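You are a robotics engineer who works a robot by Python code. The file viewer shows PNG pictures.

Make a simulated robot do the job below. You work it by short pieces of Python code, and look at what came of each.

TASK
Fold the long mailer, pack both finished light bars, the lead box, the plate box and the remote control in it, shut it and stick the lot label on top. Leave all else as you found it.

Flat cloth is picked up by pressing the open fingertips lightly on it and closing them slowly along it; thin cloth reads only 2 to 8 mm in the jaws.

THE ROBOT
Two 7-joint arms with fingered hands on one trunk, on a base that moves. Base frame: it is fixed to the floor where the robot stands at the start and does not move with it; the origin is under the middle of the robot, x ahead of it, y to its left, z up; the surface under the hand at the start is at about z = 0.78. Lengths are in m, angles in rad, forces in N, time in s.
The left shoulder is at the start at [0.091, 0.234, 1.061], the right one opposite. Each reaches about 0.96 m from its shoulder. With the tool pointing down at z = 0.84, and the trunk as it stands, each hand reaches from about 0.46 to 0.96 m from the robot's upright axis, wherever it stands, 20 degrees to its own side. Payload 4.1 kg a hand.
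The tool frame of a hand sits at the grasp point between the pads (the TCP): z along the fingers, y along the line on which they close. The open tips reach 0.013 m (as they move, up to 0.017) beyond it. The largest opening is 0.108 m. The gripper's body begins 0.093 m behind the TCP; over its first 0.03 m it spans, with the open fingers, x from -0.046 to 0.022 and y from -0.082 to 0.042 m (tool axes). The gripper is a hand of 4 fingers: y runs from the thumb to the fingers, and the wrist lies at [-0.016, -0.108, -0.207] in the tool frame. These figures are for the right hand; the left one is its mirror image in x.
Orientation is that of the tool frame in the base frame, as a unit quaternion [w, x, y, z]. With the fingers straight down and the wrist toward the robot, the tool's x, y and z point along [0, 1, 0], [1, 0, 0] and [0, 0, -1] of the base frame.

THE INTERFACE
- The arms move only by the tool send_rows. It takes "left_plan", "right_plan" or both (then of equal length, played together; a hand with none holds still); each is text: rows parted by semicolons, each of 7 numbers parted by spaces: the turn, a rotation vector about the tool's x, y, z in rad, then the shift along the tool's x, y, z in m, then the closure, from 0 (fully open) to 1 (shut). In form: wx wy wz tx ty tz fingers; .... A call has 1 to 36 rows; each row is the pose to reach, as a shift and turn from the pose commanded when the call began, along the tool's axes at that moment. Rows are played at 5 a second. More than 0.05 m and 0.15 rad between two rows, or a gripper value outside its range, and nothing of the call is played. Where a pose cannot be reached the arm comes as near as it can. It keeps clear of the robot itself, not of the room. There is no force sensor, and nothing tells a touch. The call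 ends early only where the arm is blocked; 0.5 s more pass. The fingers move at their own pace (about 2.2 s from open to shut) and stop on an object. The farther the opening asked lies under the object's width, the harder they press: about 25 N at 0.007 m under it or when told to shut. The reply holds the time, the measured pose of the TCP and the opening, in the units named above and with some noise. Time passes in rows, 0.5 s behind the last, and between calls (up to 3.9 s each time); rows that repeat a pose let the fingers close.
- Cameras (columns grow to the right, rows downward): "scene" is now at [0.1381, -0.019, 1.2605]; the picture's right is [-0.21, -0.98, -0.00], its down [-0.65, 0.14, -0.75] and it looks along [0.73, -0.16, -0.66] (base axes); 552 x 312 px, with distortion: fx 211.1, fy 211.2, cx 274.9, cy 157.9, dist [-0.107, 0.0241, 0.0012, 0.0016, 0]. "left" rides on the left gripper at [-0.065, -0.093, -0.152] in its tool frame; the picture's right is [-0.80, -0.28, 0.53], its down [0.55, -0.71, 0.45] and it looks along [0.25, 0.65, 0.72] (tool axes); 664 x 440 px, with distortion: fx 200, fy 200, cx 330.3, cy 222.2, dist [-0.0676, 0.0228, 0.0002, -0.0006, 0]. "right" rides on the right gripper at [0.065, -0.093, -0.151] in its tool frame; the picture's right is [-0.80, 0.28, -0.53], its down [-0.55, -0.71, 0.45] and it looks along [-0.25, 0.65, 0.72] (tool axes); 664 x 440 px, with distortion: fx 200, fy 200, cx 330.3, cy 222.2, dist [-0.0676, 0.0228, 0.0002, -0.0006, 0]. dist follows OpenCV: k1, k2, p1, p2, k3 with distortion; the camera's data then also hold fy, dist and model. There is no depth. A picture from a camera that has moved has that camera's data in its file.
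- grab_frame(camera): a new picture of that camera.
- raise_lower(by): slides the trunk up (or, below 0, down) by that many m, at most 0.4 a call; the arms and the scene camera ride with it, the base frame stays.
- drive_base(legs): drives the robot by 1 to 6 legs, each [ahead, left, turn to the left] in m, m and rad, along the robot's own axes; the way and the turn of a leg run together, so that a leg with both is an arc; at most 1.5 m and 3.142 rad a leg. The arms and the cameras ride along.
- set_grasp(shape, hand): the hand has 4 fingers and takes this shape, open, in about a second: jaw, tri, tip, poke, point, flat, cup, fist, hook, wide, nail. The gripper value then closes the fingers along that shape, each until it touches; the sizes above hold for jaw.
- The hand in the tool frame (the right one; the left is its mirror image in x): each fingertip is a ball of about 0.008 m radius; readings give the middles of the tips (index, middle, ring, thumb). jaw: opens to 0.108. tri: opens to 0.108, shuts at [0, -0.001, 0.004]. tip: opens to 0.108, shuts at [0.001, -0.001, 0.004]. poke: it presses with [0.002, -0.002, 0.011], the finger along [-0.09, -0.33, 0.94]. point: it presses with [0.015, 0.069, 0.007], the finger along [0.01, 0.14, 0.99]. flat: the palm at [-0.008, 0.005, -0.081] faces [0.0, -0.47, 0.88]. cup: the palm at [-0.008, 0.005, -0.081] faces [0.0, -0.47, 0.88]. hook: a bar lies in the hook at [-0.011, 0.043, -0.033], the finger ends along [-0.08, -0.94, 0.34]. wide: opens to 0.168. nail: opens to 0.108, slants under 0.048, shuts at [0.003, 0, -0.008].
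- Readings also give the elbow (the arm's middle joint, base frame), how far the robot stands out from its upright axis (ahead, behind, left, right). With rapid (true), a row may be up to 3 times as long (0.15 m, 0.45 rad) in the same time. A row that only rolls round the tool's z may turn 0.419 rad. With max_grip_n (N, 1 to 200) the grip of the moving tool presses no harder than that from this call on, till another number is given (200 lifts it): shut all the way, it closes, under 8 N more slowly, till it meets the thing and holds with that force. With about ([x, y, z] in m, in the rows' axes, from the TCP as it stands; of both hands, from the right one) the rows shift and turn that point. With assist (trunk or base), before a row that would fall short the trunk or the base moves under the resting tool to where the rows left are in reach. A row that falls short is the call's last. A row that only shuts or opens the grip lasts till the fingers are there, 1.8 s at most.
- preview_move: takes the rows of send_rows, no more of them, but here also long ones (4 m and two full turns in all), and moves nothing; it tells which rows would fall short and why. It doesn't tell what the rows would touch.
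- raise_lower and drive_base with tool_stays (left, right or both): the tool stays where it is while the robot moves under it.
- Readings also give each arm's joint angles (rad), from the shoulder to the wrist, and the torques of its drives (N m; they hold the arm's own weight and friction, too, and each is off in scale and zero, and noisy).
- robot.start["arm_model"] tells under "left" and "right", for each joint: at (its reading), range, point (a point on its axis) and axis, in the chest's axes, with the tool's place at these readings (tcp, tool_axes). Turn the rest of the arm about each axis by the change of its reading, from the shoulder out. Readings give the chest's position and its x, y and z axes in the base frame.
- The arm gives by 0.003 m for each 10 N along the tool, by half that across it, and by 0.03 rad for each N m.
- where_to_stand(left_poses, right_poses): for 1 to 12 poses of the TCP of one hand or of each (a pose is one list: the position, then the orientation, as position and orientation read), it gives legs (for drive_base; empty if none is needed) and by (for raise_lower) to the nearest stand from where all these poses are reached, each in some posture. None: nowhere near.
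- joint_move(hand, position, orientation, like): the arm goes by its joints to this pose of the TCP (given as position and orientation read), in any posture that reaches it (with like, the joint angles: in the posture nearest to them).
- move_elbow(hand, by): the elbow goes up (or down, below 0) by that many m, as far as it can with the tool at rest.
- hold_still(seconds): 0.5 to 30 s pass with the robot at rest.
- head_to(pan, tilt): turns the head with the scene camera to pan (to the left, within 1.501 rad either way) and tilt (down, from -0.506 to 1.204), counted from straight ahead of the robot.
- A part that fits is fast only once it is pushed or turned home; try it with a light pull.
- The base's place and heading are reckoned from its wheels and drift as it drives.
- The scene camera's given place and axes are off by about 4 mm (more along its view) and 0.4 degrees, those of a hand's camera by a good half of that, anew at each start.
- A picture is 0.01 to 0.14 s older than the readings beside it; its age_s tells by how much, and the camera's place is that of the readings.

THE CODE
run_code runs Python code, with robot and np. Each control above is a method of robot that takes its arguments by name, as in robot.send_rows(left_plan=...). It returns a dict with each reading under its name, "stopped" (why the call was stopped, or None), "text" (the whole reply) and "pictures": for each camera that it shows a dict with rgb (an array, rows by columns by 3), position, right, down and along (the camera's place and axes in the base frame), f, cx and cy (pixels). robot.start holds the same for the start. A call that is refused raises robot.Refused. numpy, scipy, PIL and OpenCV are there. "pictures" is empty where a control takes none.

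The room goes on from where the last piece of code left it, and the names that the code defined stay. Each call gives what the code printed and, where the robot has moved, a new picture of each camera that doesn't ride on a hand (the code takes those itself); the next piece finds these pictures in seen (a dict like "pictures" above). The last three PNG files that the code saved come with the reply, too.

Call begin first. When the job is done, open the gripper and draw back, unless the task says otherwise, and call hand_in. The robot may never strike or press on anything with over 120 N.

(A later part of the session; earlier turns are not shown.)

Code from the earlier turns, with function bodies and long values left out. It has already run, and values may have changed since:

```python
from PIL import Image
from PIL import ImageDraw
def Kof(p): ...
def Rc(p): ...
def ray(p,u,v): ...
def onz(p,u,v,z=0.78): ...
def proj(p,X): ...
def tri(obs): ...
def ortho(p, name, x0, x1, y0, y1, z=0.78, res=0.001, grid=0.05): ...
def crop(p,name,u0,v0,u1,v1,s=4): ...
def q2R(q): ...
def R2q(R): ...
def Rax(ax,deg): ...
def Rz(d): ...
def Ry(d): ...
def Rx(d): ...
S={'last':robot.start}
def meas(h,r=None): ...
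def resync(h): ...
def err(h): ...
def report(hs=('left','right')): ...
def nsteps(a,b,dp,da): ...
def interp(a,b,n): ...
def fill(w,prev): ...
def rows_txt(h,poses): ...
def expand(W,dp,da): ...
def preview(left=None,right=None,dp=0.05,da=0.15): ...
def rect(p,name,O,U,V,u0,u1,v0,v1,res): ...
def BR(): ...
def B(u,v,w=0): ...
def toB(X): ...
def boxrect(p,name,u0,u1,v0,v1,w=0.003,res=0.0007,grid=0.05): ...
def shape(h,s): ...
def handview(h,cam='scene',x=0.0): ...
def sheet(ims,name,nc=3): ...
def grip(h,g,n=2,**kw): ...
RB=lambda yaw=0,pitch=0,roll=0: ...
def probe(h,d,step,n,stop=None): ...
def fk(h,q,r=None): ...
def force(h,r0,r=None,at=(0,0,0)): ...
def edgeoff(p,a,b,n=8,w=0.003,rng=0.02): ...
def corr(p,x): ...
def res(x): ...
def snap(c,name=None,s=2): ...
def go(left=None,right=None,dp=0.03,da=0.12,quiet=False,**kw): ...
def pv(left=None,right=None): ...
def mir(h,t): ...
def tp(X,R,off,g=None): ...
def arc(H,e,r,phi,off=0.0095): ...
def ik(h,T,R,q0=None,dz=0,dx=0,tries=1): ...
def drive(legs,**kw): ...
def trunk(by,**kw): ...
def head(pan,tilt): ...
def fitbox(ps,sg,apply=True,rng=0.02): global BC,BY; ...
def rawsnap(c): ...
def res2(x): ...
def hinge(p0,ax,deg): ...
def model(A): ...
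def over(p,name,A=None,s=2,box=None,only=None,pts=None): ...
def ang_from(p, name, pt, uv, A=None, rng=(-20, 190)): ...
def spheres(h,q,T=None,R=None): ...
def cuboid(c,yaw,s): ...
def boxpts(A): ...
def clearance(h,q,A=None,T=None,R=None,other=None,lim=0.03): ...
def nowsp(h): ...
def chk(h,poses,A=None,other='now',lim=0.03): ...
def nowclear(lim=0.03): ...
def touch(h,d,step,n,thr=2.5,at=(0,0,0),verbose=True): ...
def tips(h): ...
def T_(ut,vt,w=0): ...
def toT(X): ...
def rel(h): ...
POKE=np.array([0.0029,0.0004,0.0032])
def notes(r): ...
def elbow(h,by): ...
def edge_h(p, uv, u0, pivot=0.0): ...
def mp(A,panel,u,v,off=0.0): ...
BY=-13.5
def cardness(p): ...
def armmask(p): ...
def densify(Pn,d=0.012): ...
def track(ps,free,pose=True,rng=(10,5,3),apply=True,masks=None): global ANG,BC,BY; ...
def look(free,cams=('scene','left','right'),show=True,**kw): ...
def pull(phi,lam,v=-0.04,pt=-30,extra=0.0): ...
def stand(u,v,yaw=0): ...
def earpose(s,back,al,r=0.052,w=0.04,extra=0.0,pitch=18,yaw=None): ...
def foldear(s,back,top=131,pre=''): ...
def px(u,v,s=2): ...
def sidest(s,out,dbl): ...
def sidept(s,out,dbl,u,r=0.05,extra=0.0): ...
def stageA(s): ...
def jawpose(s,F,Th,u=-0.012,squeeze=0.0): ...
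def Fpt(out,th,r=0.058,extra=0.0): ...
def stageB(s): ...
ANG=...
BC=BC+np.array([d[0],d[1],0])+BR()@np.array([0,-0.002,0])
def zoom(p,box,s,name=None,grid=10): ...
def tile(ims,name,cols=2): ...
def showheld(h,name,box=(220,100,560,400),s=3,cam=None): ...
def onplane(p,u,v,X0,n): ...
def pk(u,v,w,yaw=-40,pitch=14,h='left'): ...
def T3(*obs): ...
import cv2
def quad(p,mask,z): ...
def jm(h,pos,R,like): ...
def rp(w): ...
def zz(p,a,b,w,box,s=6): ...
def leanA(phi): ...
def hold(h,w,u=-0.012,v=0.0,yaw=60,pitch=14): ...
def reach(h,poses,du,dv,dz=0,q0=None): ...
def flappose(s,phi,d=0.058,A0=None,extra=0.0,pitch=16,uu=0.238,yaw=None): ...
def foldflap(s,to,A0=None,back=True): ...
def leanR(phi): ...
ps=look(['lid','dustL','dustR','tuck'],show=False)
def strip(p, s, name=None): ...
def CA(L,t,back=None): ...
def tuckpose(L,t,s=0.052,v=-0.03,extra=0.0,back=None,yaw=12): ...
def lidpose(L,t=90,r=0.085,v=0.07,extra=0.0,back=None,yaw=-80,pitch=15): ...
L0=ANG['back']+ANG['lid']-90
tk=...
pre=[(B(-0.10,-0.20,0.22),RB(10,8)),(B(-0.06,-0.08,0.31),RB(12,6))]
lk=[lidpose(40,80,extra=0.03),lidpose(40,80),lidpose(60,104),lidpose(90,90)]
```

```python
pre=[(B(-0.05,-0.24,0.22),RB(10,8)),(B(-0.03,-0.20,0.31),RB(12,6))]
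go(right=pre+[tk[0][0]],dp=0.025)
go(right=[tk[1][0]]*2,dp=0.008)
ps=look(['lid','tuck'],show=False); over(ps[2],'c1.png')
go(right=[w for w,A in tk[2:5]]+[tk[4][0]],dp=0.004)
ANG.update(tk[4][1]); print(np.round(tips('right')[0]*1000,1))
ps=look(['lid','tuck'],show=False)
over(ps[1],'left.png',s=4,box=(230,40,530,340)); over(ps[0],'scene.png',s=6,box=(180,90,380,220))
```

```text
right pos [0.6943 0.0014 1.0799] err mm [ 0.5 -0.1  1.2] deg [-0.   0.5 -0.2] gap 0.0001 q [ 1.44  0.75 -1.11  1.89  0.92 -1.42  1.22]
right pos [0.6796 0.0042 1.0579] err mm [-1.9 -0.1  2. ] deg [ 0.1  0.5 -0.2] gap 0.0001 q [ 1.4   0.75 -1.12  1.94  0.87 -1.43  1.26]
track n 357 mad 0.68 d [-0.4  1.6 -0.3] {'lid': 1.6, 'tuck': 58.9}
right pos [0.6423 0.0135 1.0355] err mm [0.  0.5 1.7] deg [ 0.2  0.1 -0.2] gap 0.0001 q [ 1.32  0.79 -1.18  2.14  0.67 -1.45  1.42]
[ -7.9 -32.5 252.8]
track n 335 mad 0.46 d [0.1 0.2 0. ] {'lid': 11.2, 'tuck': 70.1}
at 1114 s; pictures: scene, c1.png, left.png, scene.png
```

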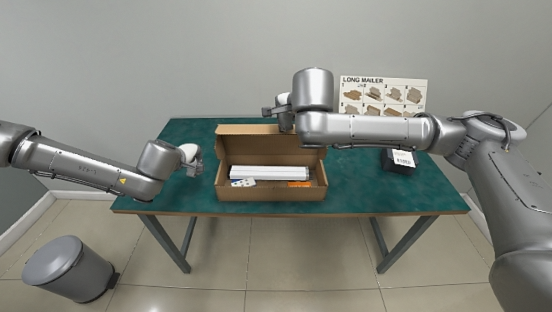

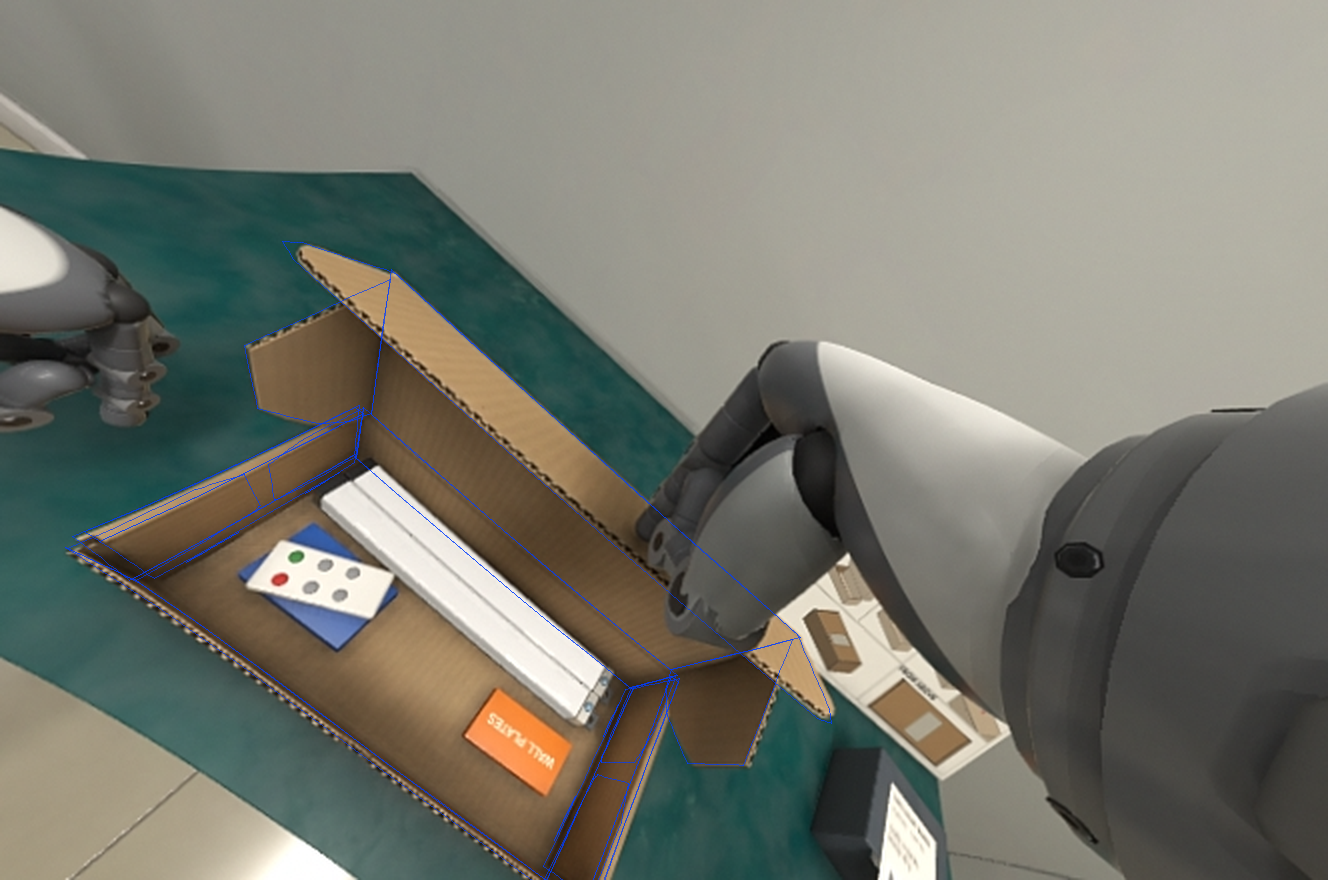

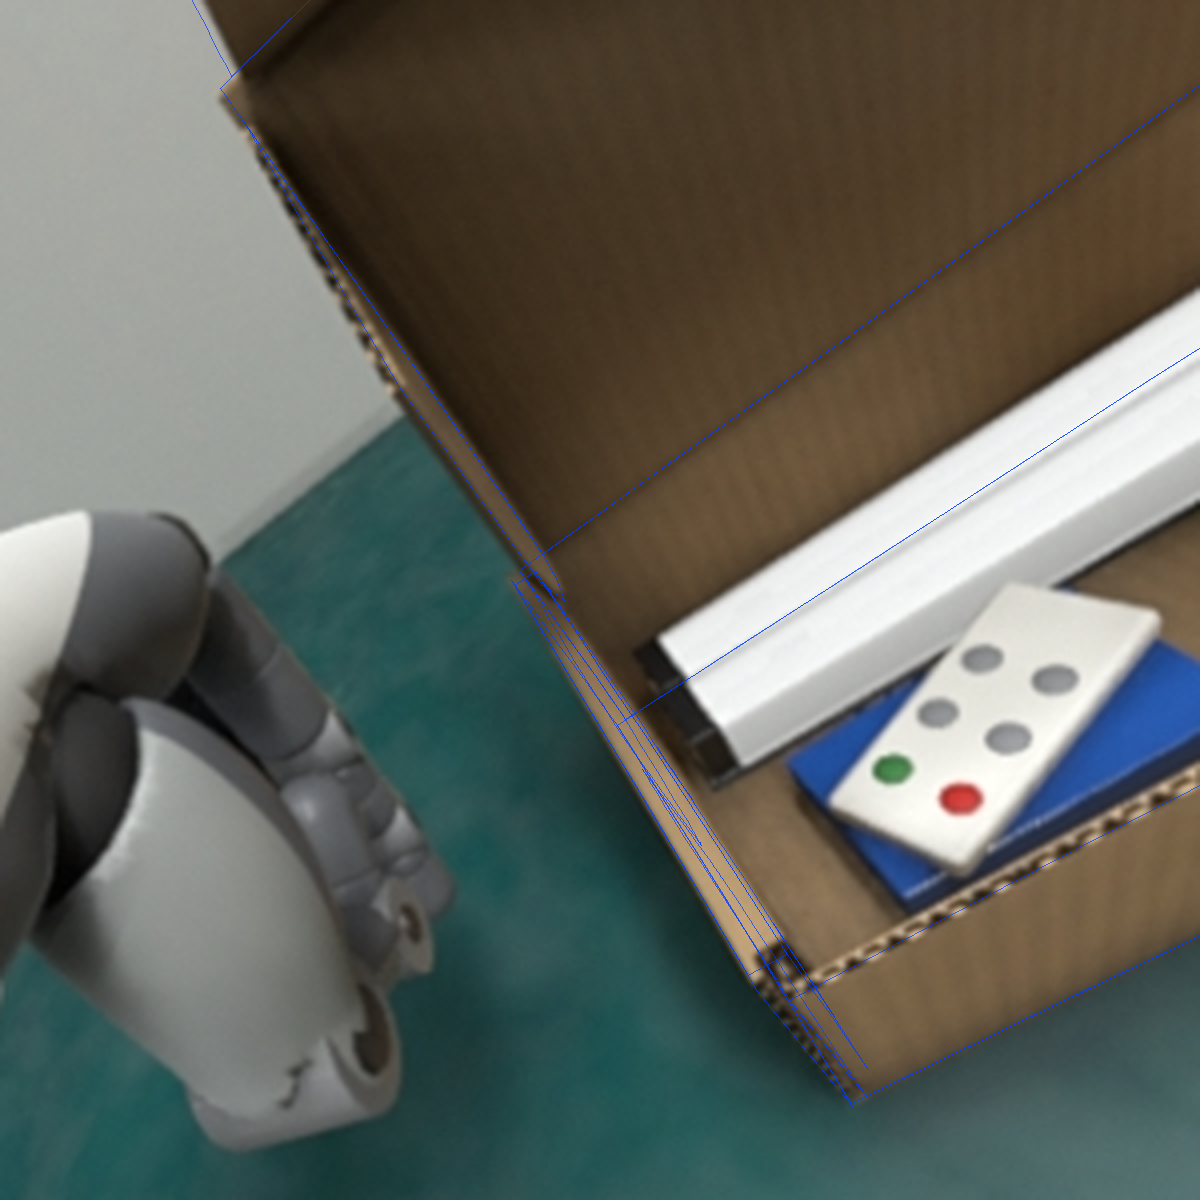

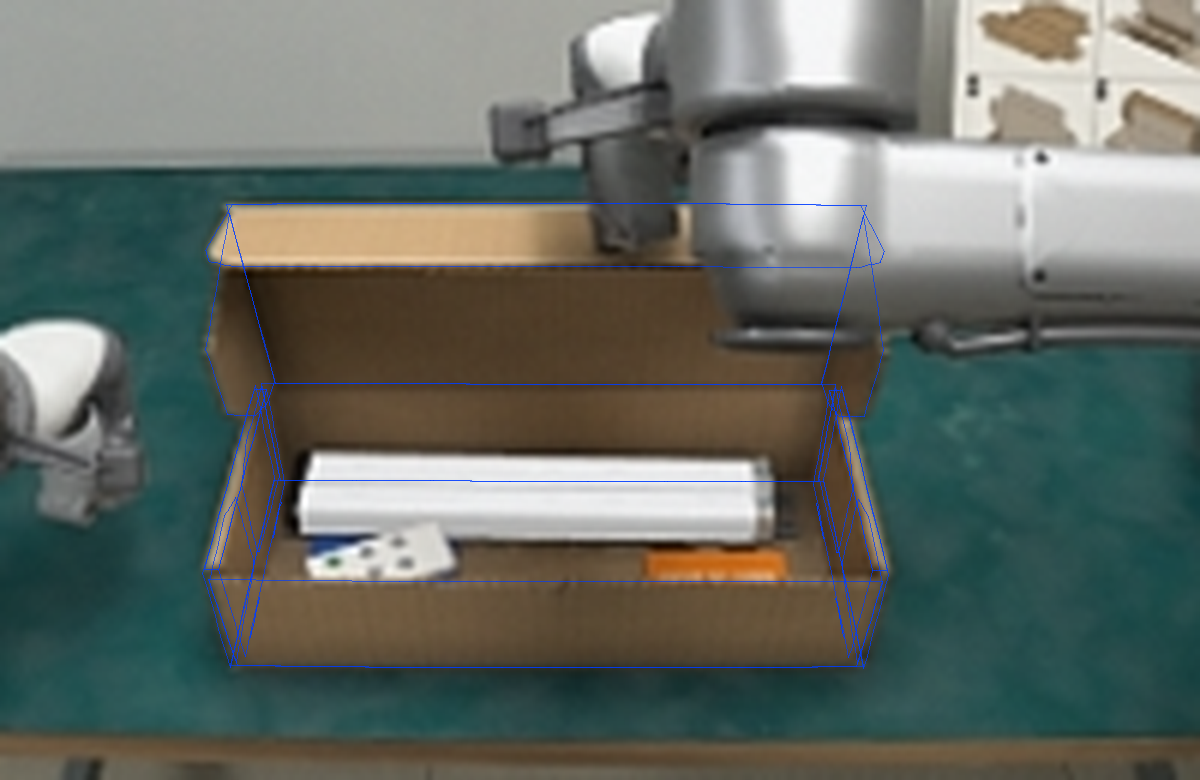

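```python
def inpanel(X,panel,A=None):
    M=model(A or ANG)[panel][0]; return (np.linalg.inv(M)@np.append(BR().T@(X-BC),1))[:3]
def tipw(h): 
    return B(*tips(h)[0])
def state():
    x=inpanel(tipw('right'),'tuck'); L=ANG['back']+ANG['lid']-90
    print('L %.1f t %.1f s %.1f off %.1f'%(L,ANG['tuck'],(x[0]-0.311)*1000,(x[2]-0.0015)*1000),'tuck tip',np.round(toB(mp(ANG,'tuck',0.389,0))*1000,1),'BC',np.round(BC,4),round(BY,2))
    return L,ANG['tuck'],x[0]-0.311
L,t,s=state()
w,A=tuckpose(L+8,t+0.5,s=s); go(right=[w,w],dp=0.003)
ANG.update(A); ps=look(['lid','tuck'],show=False); L,t,s=state()
over(ps[1],'left.png',s=4,box=(230,40,530,340)); over(ps[2],'right.png')
```

```text
L 10.2 t 70.1 s 61.6 off -8.9 tuck tip [-25.7  -0.  246.8] BC [0.6576 0.0453 0.78  ] -12.81
right pos [0.6192 0.0203 1.0228] err mm [-0.6  0.3  0.6] deg [-0.3  0.1 -0. ] gap 0.0001 q [ 1.28  0.79 -1.21  2.23  0.55 -1.5   1.48]
track n 334 mad 0.29 d [ 0.5 -0.1 -0.1] {'lid': 14.4, 'tuck': 76.8}
L 13.4 t 76.8 s 74.8 off -7.6 tuck tip [-35.    0.  231.6] BC [0.658  0.0451 0.78  ] -12.87
at 1116 s; pictures: scene, left.png, right.png
```

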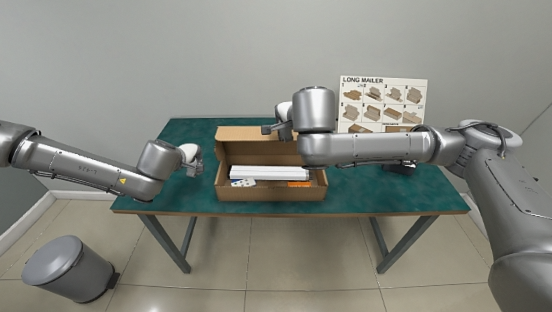

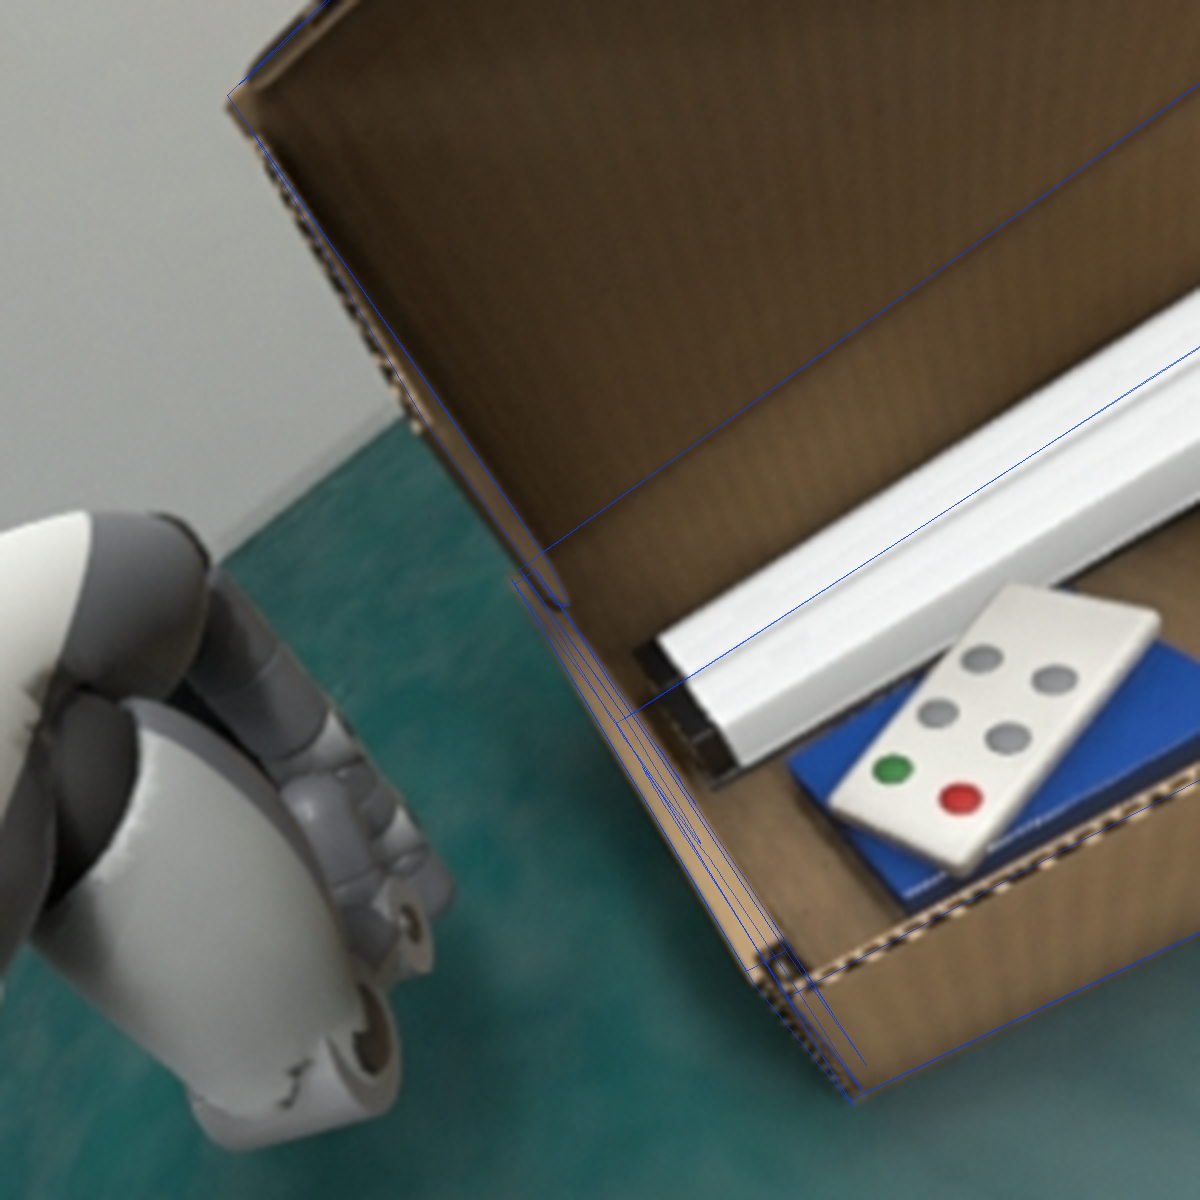

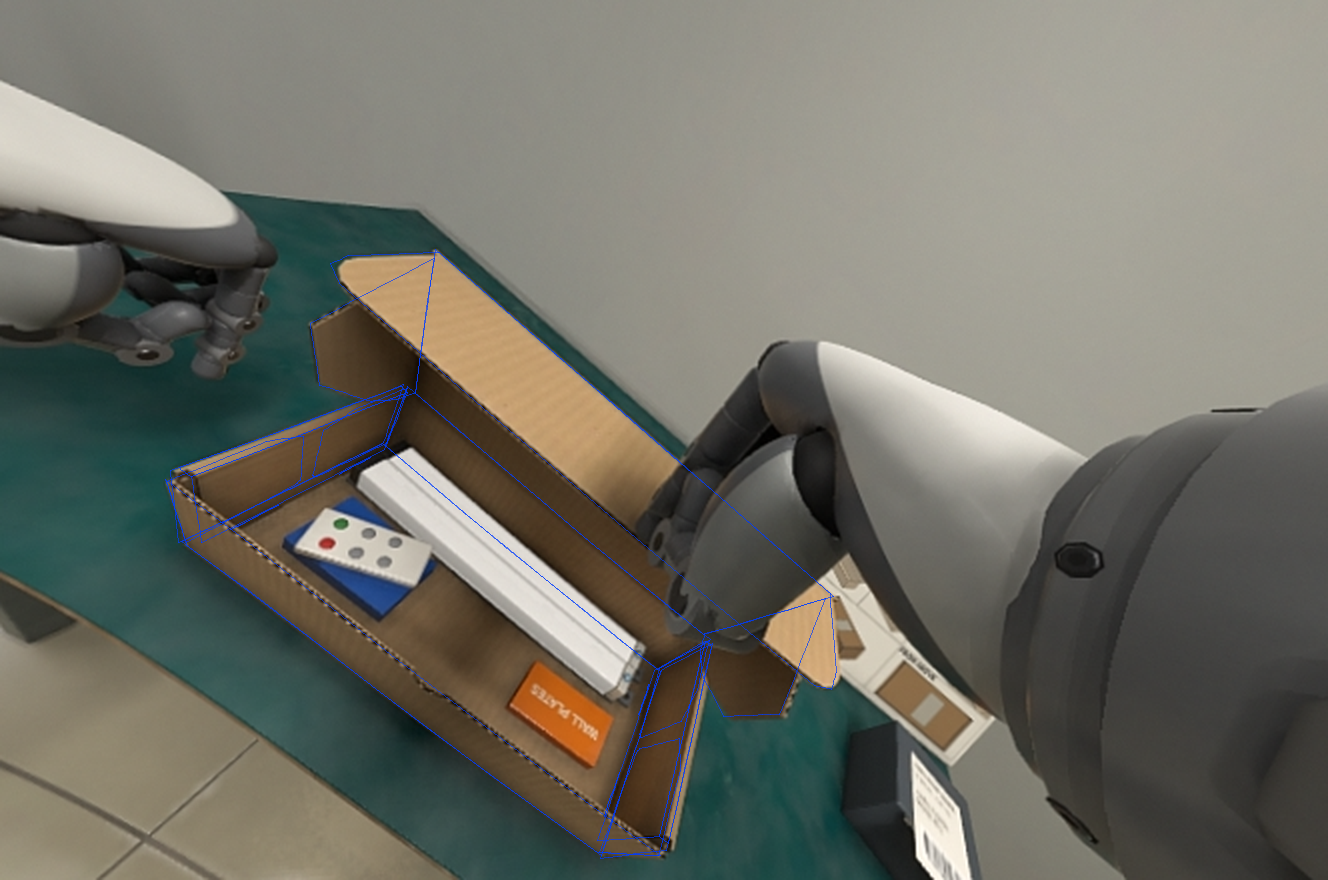

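```python
print('force on right', np.round(force('right',S['last'],S['last']),1))
p=ps[1]
tile([strip(p,1), zoom(p,(345,165,395,215),12,grid=0).point(lambda x:min(255,int(x*1.8)))],'c1.png')
p=ps[2]
tile([zoom(p,(175,175,235,225),11,grid=0).point(lambda x:min(255,int(x*1.8))),zoom(p,(325,305,385,370),10,grid=0).point(lambda x:min(255,int(x*1.8)))],'c2.png')
```

```text
force on right [-0. -0. -0.]
at 1116 s; pictures: c1.png, c2.png
```

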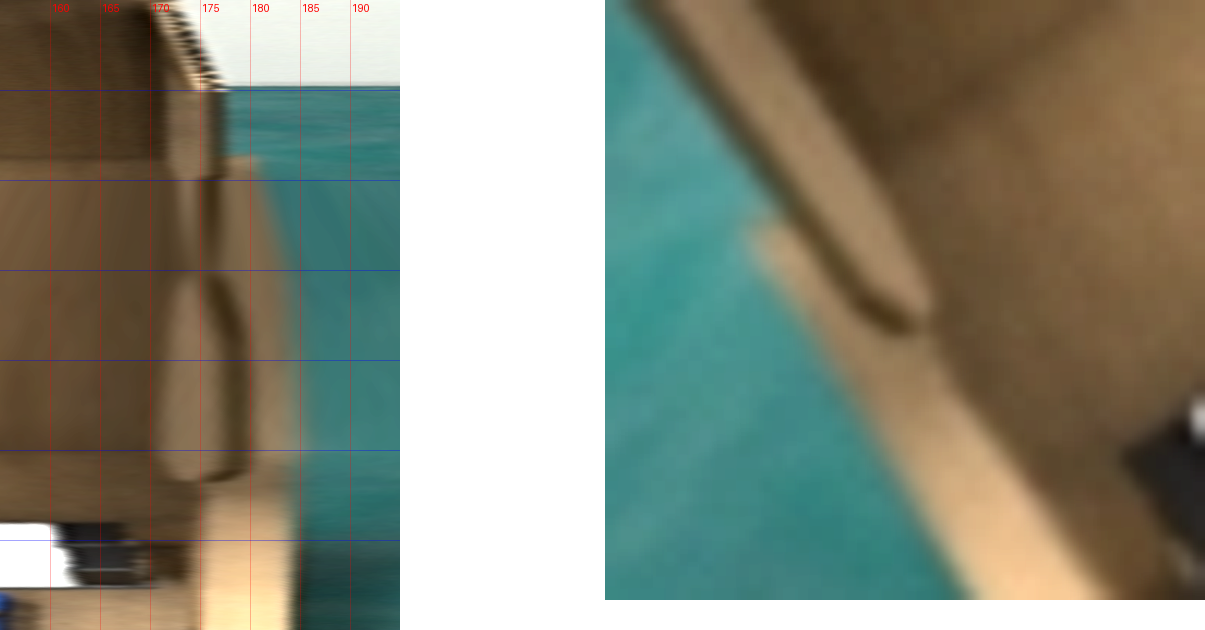

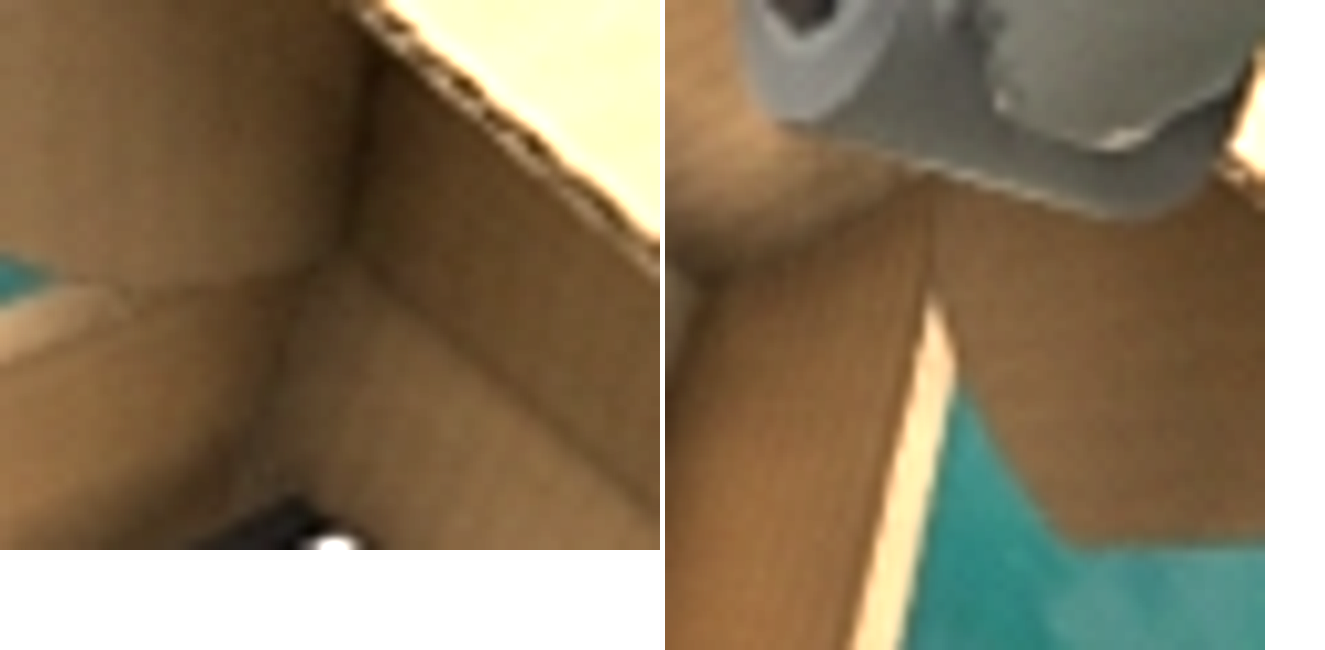

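```python
go(right=[tuckpose(10,70,s=0.06)[0],tuckpose(5,62,s=0.055,extra=0.004)[0],tuckpose(3,58,s=0.05,extra=0.015)[0]],dp=0.006)
ANG.update(CA(4,59)); ps=look(['lid','tuck'],show=False); L,t,s=state()
go(right=[tuckpose(L,t,s=0.022,extra=0.012)[0],tuckpose(L,t,s=0.022,extra=0.002)[0]],dp=0.008)
go(right=[tuckpose(L+0.5,t+3,s=0.022)[0],tuckpose(L+5,t+6,s=0.022)[0],tuckpose(16,68,s=0.022)[0],tuckpose(16,68,s=0.022)[0]],dp=0.003)
ANG.update(CA(16,68)); ps=look(['lid','tuck'],show=False); L,t,s=state()
w,A=tuckpose(L+6,t+1,s=s); go(right=[w,w],dp=0.003)
ANG.update(A); ps=look(['lid','tuck'],show=False); L,t,s=state()
over(ps[1],'left.png',s=4,box=(230,40,530,340)); over(ps[2],'right.png')
```

```text
right pos [0.6879 0.0049 1.0653] err mm [0.1 0.5 0.7] deg [ 0.  -0.2  0.2] gap 0.0001 q [ 1.41  0.75 -1.12  1.92  0.88 -1.42  1.25]
track n 345 mad 0.49 d [-0.4  0.5  0.1] {'lid': 5.3, 'tuck': 55.9}
L 4.3 t 55.9 s 47.4 off -26.5 tuck tip [ -1.2  -0.  274.3] BC [0.6578 0.0456 0.78  ] -12.77
right pos [0.7002 0.0044 1.041 ] err mm [-2.   2.7  1.4] deg [ 0.  -0.1 -0. ] gap 0.0001 q [ 1.38  0.72 -1.14  1.87  0.85 -1.38  1.23]
right pos [0.6633 0.0108 1.0265] err mm [-1.7  0.8  1.6] deg [ 0.2 -0.1  0.1] gap 0.0001 q [ 1.32  0.78 -1.18  2.08  0.63 -1.4   1.39]
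track n 340 mad 0.46 d [0.1 0.1 0. ] {'lid': 13.6, 'tuck': 70.1}
L 12.6 t 70.1 s 32.1 off -6.4 tuck tip [-32.3  -0.  242.2] BC [0.6579 0.0456 0.78  ] -12.75
right pos [0.6469 0.0133 1.021 ] err mm [-0.9 -0.7  0.3] deg [ 0.1  0.1 -0.1] gap 0.0001 q [ 1.29  0.78 -1.19  2.14  0.57 -1.44  1.43]
track n 305 mad 0.46 d [-0.7 -0.1 -0. ] {'lid': 18.0, 'tuck': 70.3}
L 17.0 t 70.3 s 37.8 off -6.3 tuck tip [-44.    0.  233.2] BC [0.6572 0.0457 0.78  ] -12.79
at 1126 s; pictures: scene, left.png, right.png
```

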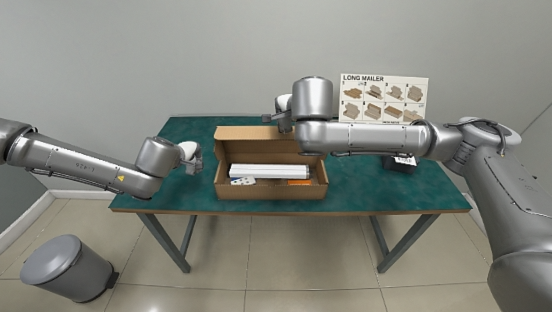

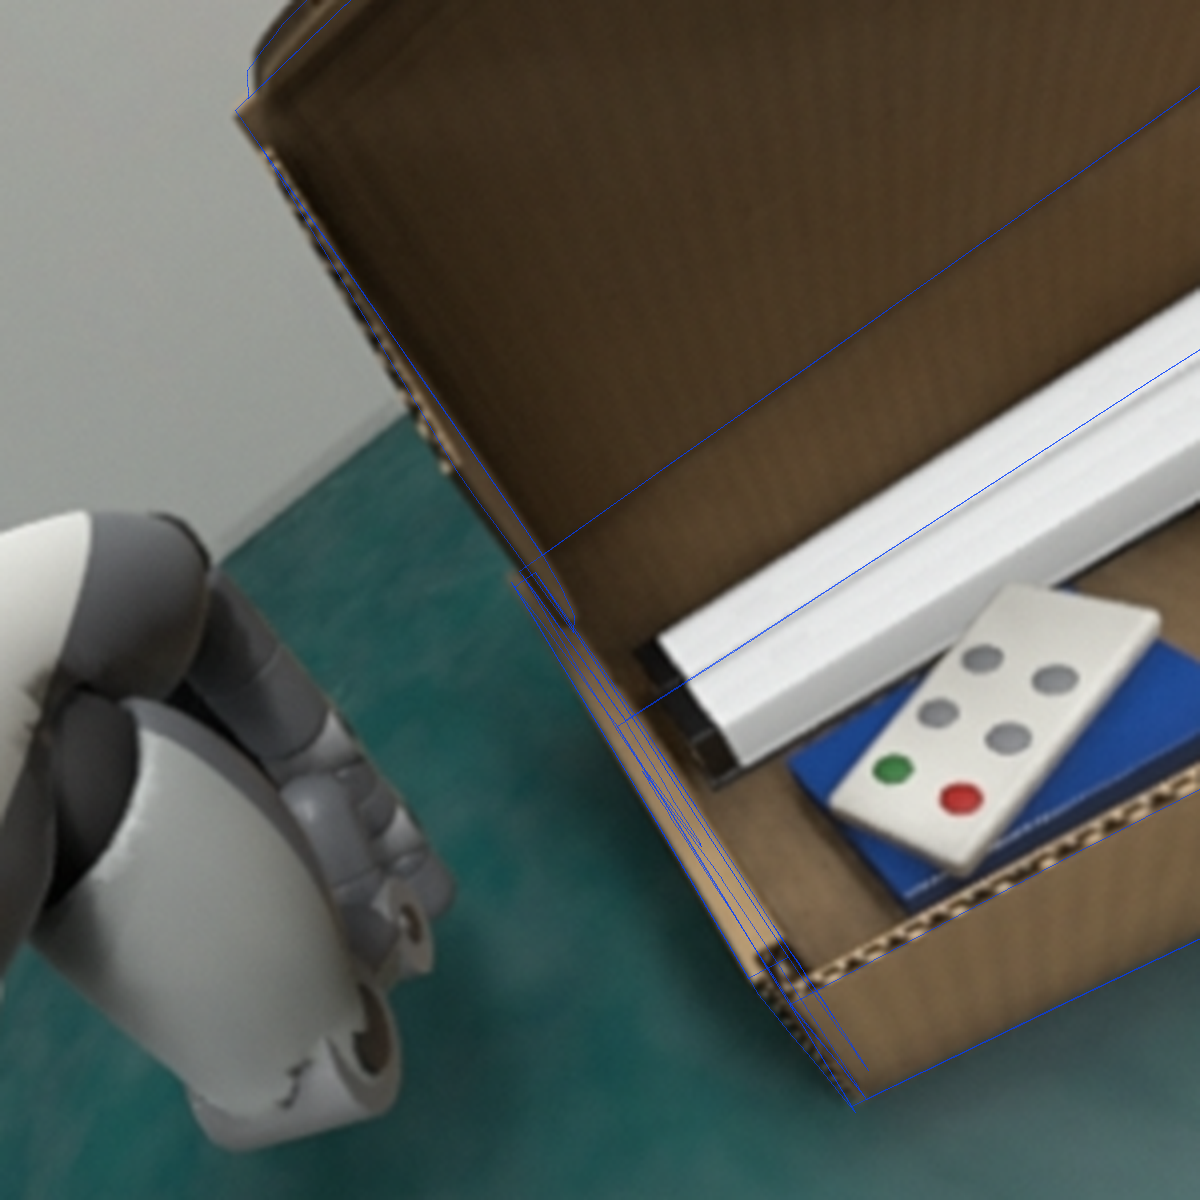

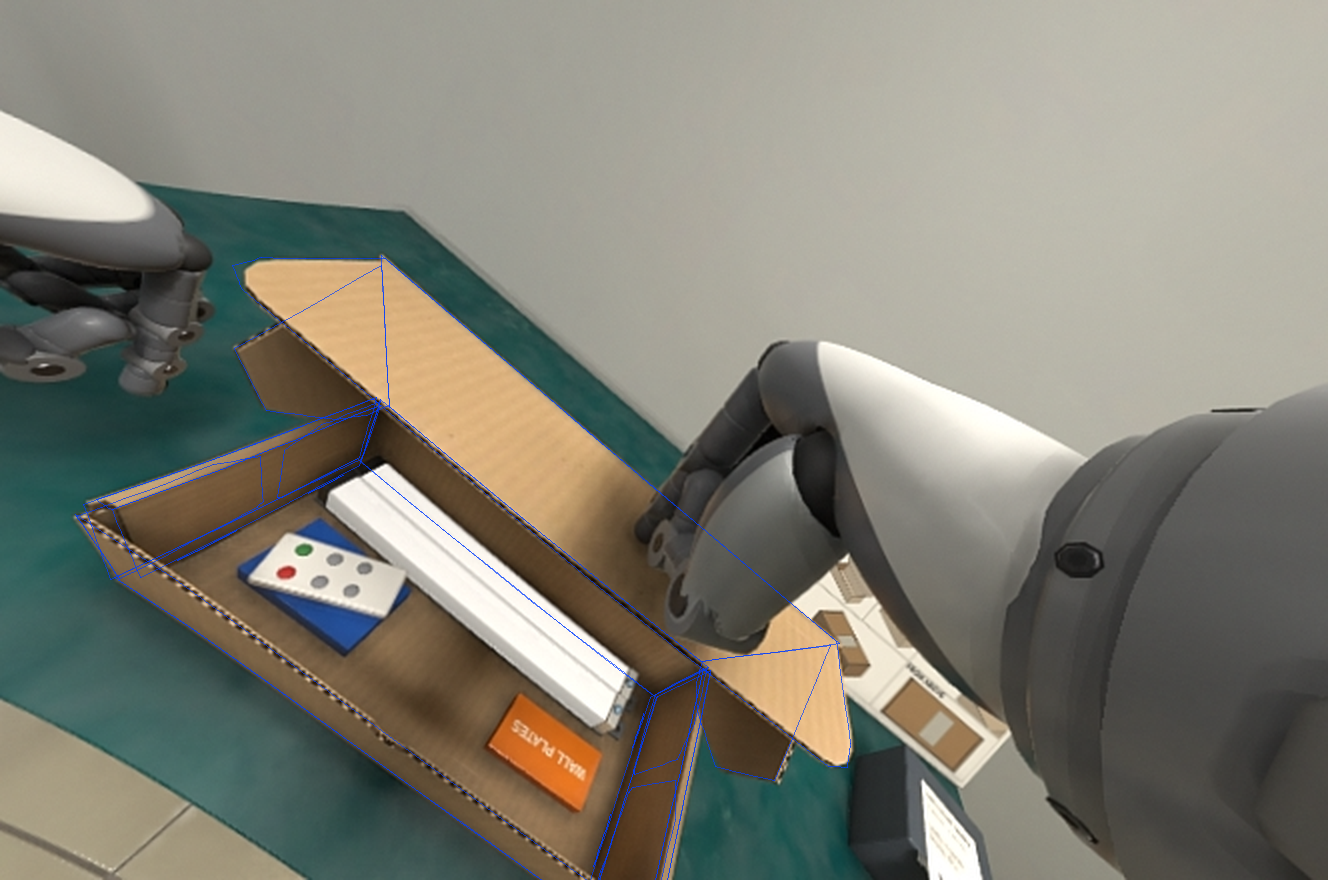

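```python
lv=[(B(-0.01,0.29,0.11),RB(-35,10)),(B(0.06,0.29,0.09),RB(-75,15)),(B(0.11,0.255,0.06),RB(-78,20))]
chk('left',lv,lim=0.04); pv(left=lv)
```

```text
0 ikerr 0.0 margin 0.53 [ 1.4  1.4 -1.9  2.   0.6 -0.2  1.1] {}
1 ikerr 0.0 margin 0.87 [ 1.2  1.1 -1.7  1.  -0.2  1.   1.4] {}
2 ikerr 0.0 margin 0.48 [ 1.1  0.8 -1.5  0.5 -0.3  1.2  1.3] {}
5 rows: ['every row is in reach']
at 1126 s; pictures: scene
```

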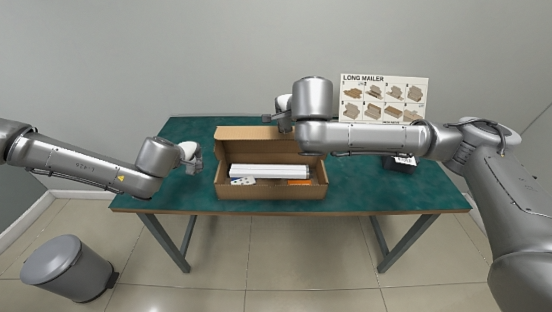

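```python
lv[2]=(B(0.095,0.24,0.04),RB(-76,15))
go(left=lv+[lv[2]],dp=0.02,da=0.08)
p=snap('left'); over(p,'left.png')
a=proj(p,B(0.05,0.178,0.086))[0]; bx=(int(a[0]-55),int(a[1]-45),int(a[0]+55),int(a[1]+45))
zoom(p,bx,10,grid=0).point(lambda x:min(255,int(x*1.5))).save('c1.png'); over(p,'c2.png',s=10,box=bx)
```

```text
left pos [0.8037 0.2613 0.8216] err mm [0.7 2.6 1.6] deg [ 0.2 -0.3  0.2] gap 0.0 q [ 1.32  0.87 -2.02  0.9   0.15  0.93  1.18]
at 1131 s; pictures: scene, left.png, c1.png, c2.png
```

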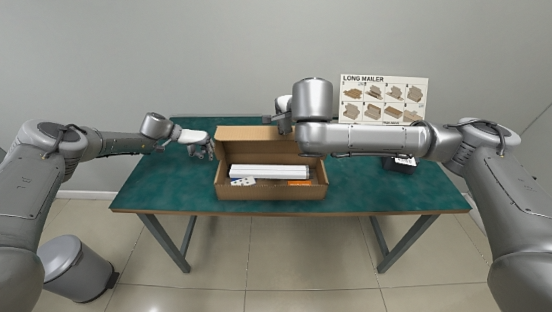

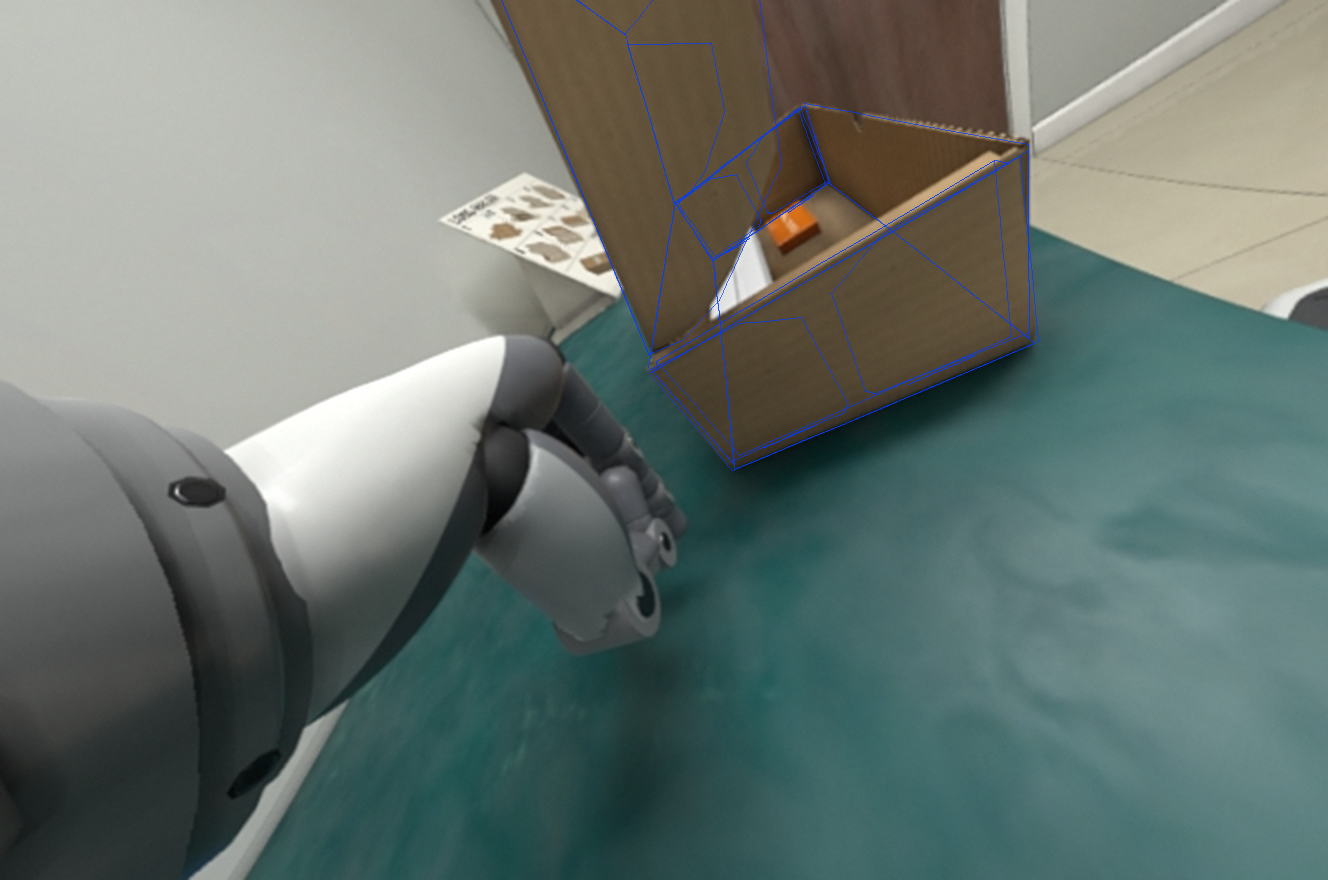

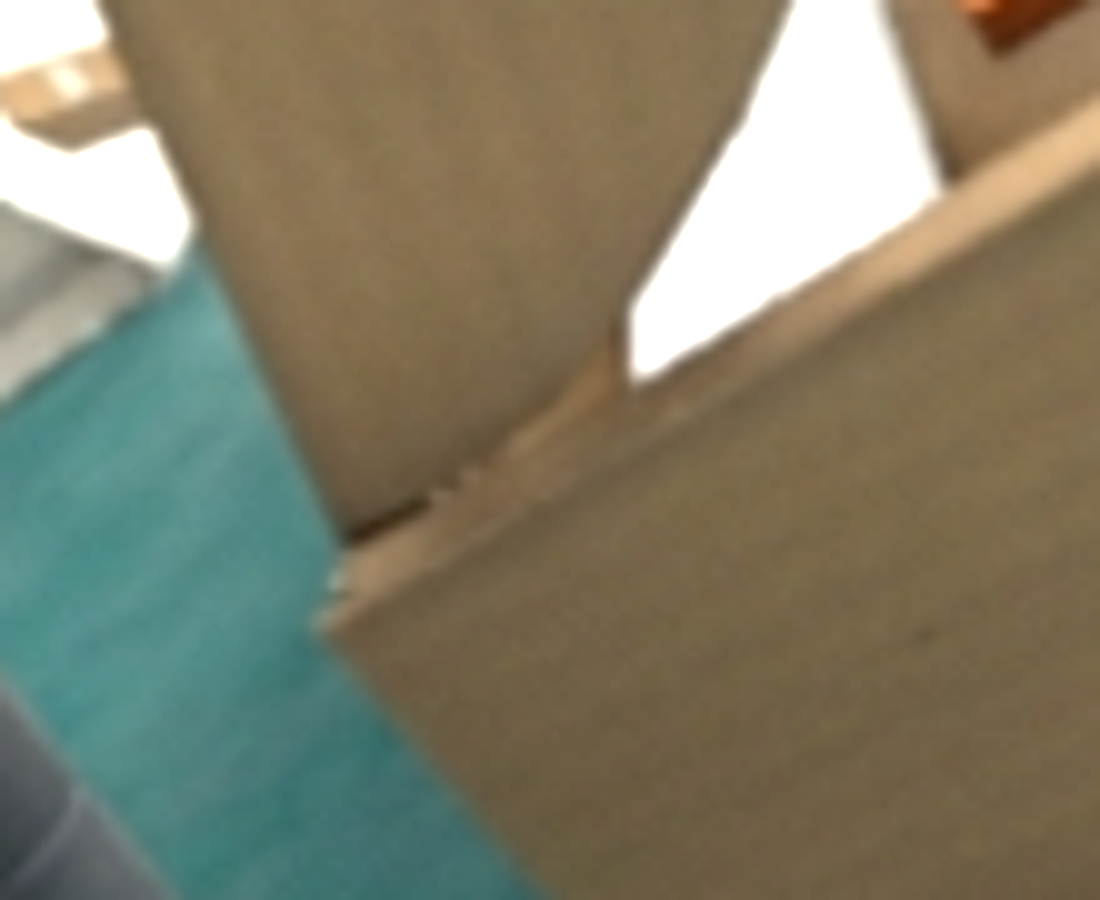

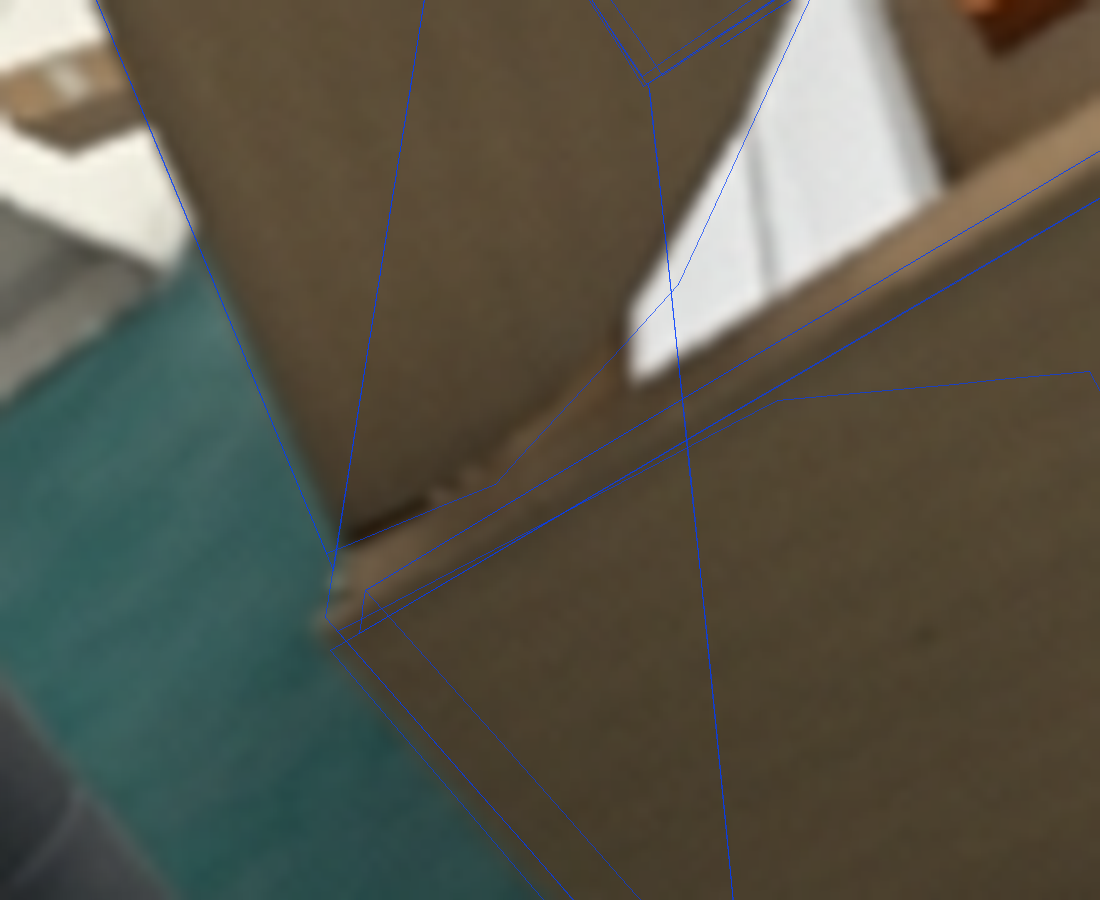

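```python
ps=look(['lid','tuck'],show=False); L,t,s=state()
def nudge(phi,extra=0.0,d=0.052,uu=0.245):
    A=dict(ANG); A['dustL']=phi
    return tp(mp(A,'dustL',uu,0.171+d,-(0.0095+extra)),RB(-80,52),mir('left',POKE))
lv=[(B(0.06,0.27,0.10),RB(-78,25)),nudge(86.5,0.03),nudge(86.5,0.005),nudge(94)]
chk('left',lv,lim=0.03); pv(left=lv)
```

```text
track n 269 mad 0.47 d [-0.2 -1.3  0.1] {'lid': 16.6, 'tuck': 74.4}
L 15.6 t 74.4 s 50.4 off -8.5 tuck tip [-40.7   0.  230.4] BC [0.6567 0.0444 0.78  ] -12.67
0 ikerr 0.0 margin 0.94 [ 1.1  1.  -1.5  1.  -0.1  1.1  1.3] {}
1 ikerr 0.0 margin 0.93 [ 0.8  1.  -1.1  1.2 -0.   1.1  1.2] {}
2 ikerr 0.0 margin 0.99 [ 0.8  1.  -1.1  1.3 -0.1  1.   1.2] {'lid': ('PIP', 25), 'tuck': ('PIP', 26), 'dustL': ('PIP', 15)}
3 ikerr 0.0 margin 1.02 [ 0.8  1.  -1.1  1.3 -0.1  1.   1.2] {'lid': ('PIP', 18), 'tuck': ('PIP', 18), 'dustL': ('PIP', 4)}
4 rows: ['every row is in reach']
at 1131 s; pictures: scene
```

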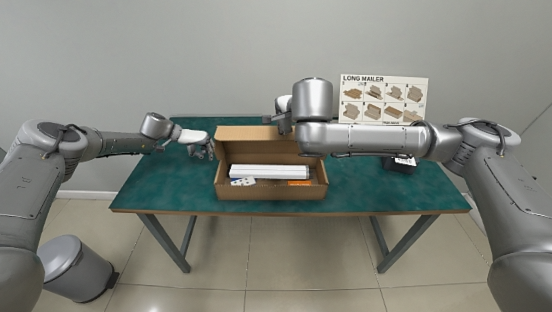

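```python
go(left=lv[:3],dp=0.015,da=0.08)
ps=look(['lid','tuck'],show=False); L,t,s=state()
go(left=[nudge(94)]*3,dp=0.003)
ps=look(['lid','tuck'],show=False); L,t,s=state()
over(ps[1],'left.png'); over(ps[2],'right.png')
```

```text
left pos [0.7071 0.2302 0.9344] err mm [ 0.2  0.4 -0.4] deg [ 0.1 -0.1  0.4] gap 0.0 q [ 1.09  1.13 -1.62  1.42  0.44  1.    0.83]
track n 382 mad 0.70 d [0.2 0.7 0.1] {'lid': 15.2, 'tuck': 79.2}
L 14.2 t 79.2 s 51.2 off -10.4 tuck tip [-37.1  -0.  226.7] BC [0.657  0.0451 0.78  ] -12.61
left pos [0.7046 0.2213 0.9374] err mm [-0.   2.4  1.3] deg [ 0.  -0.1  0.4] gap 0.0 q [ 1.09  1.13 -1.61  1.44  0.44  0.98  0.83]
track n 398 mad 0.68 d [-0.2 -0.3  0. ] {'lid': 14.7, 'tuck': 79.6}
L 13.7 t 79.6 s 50.2 off -11.2 tuck tip [-35.8   0.  227.2] BC [0.6568 0.0448 0.78  ] -12.61
at 1137 s; pictures: scene, left.png, right.png
```

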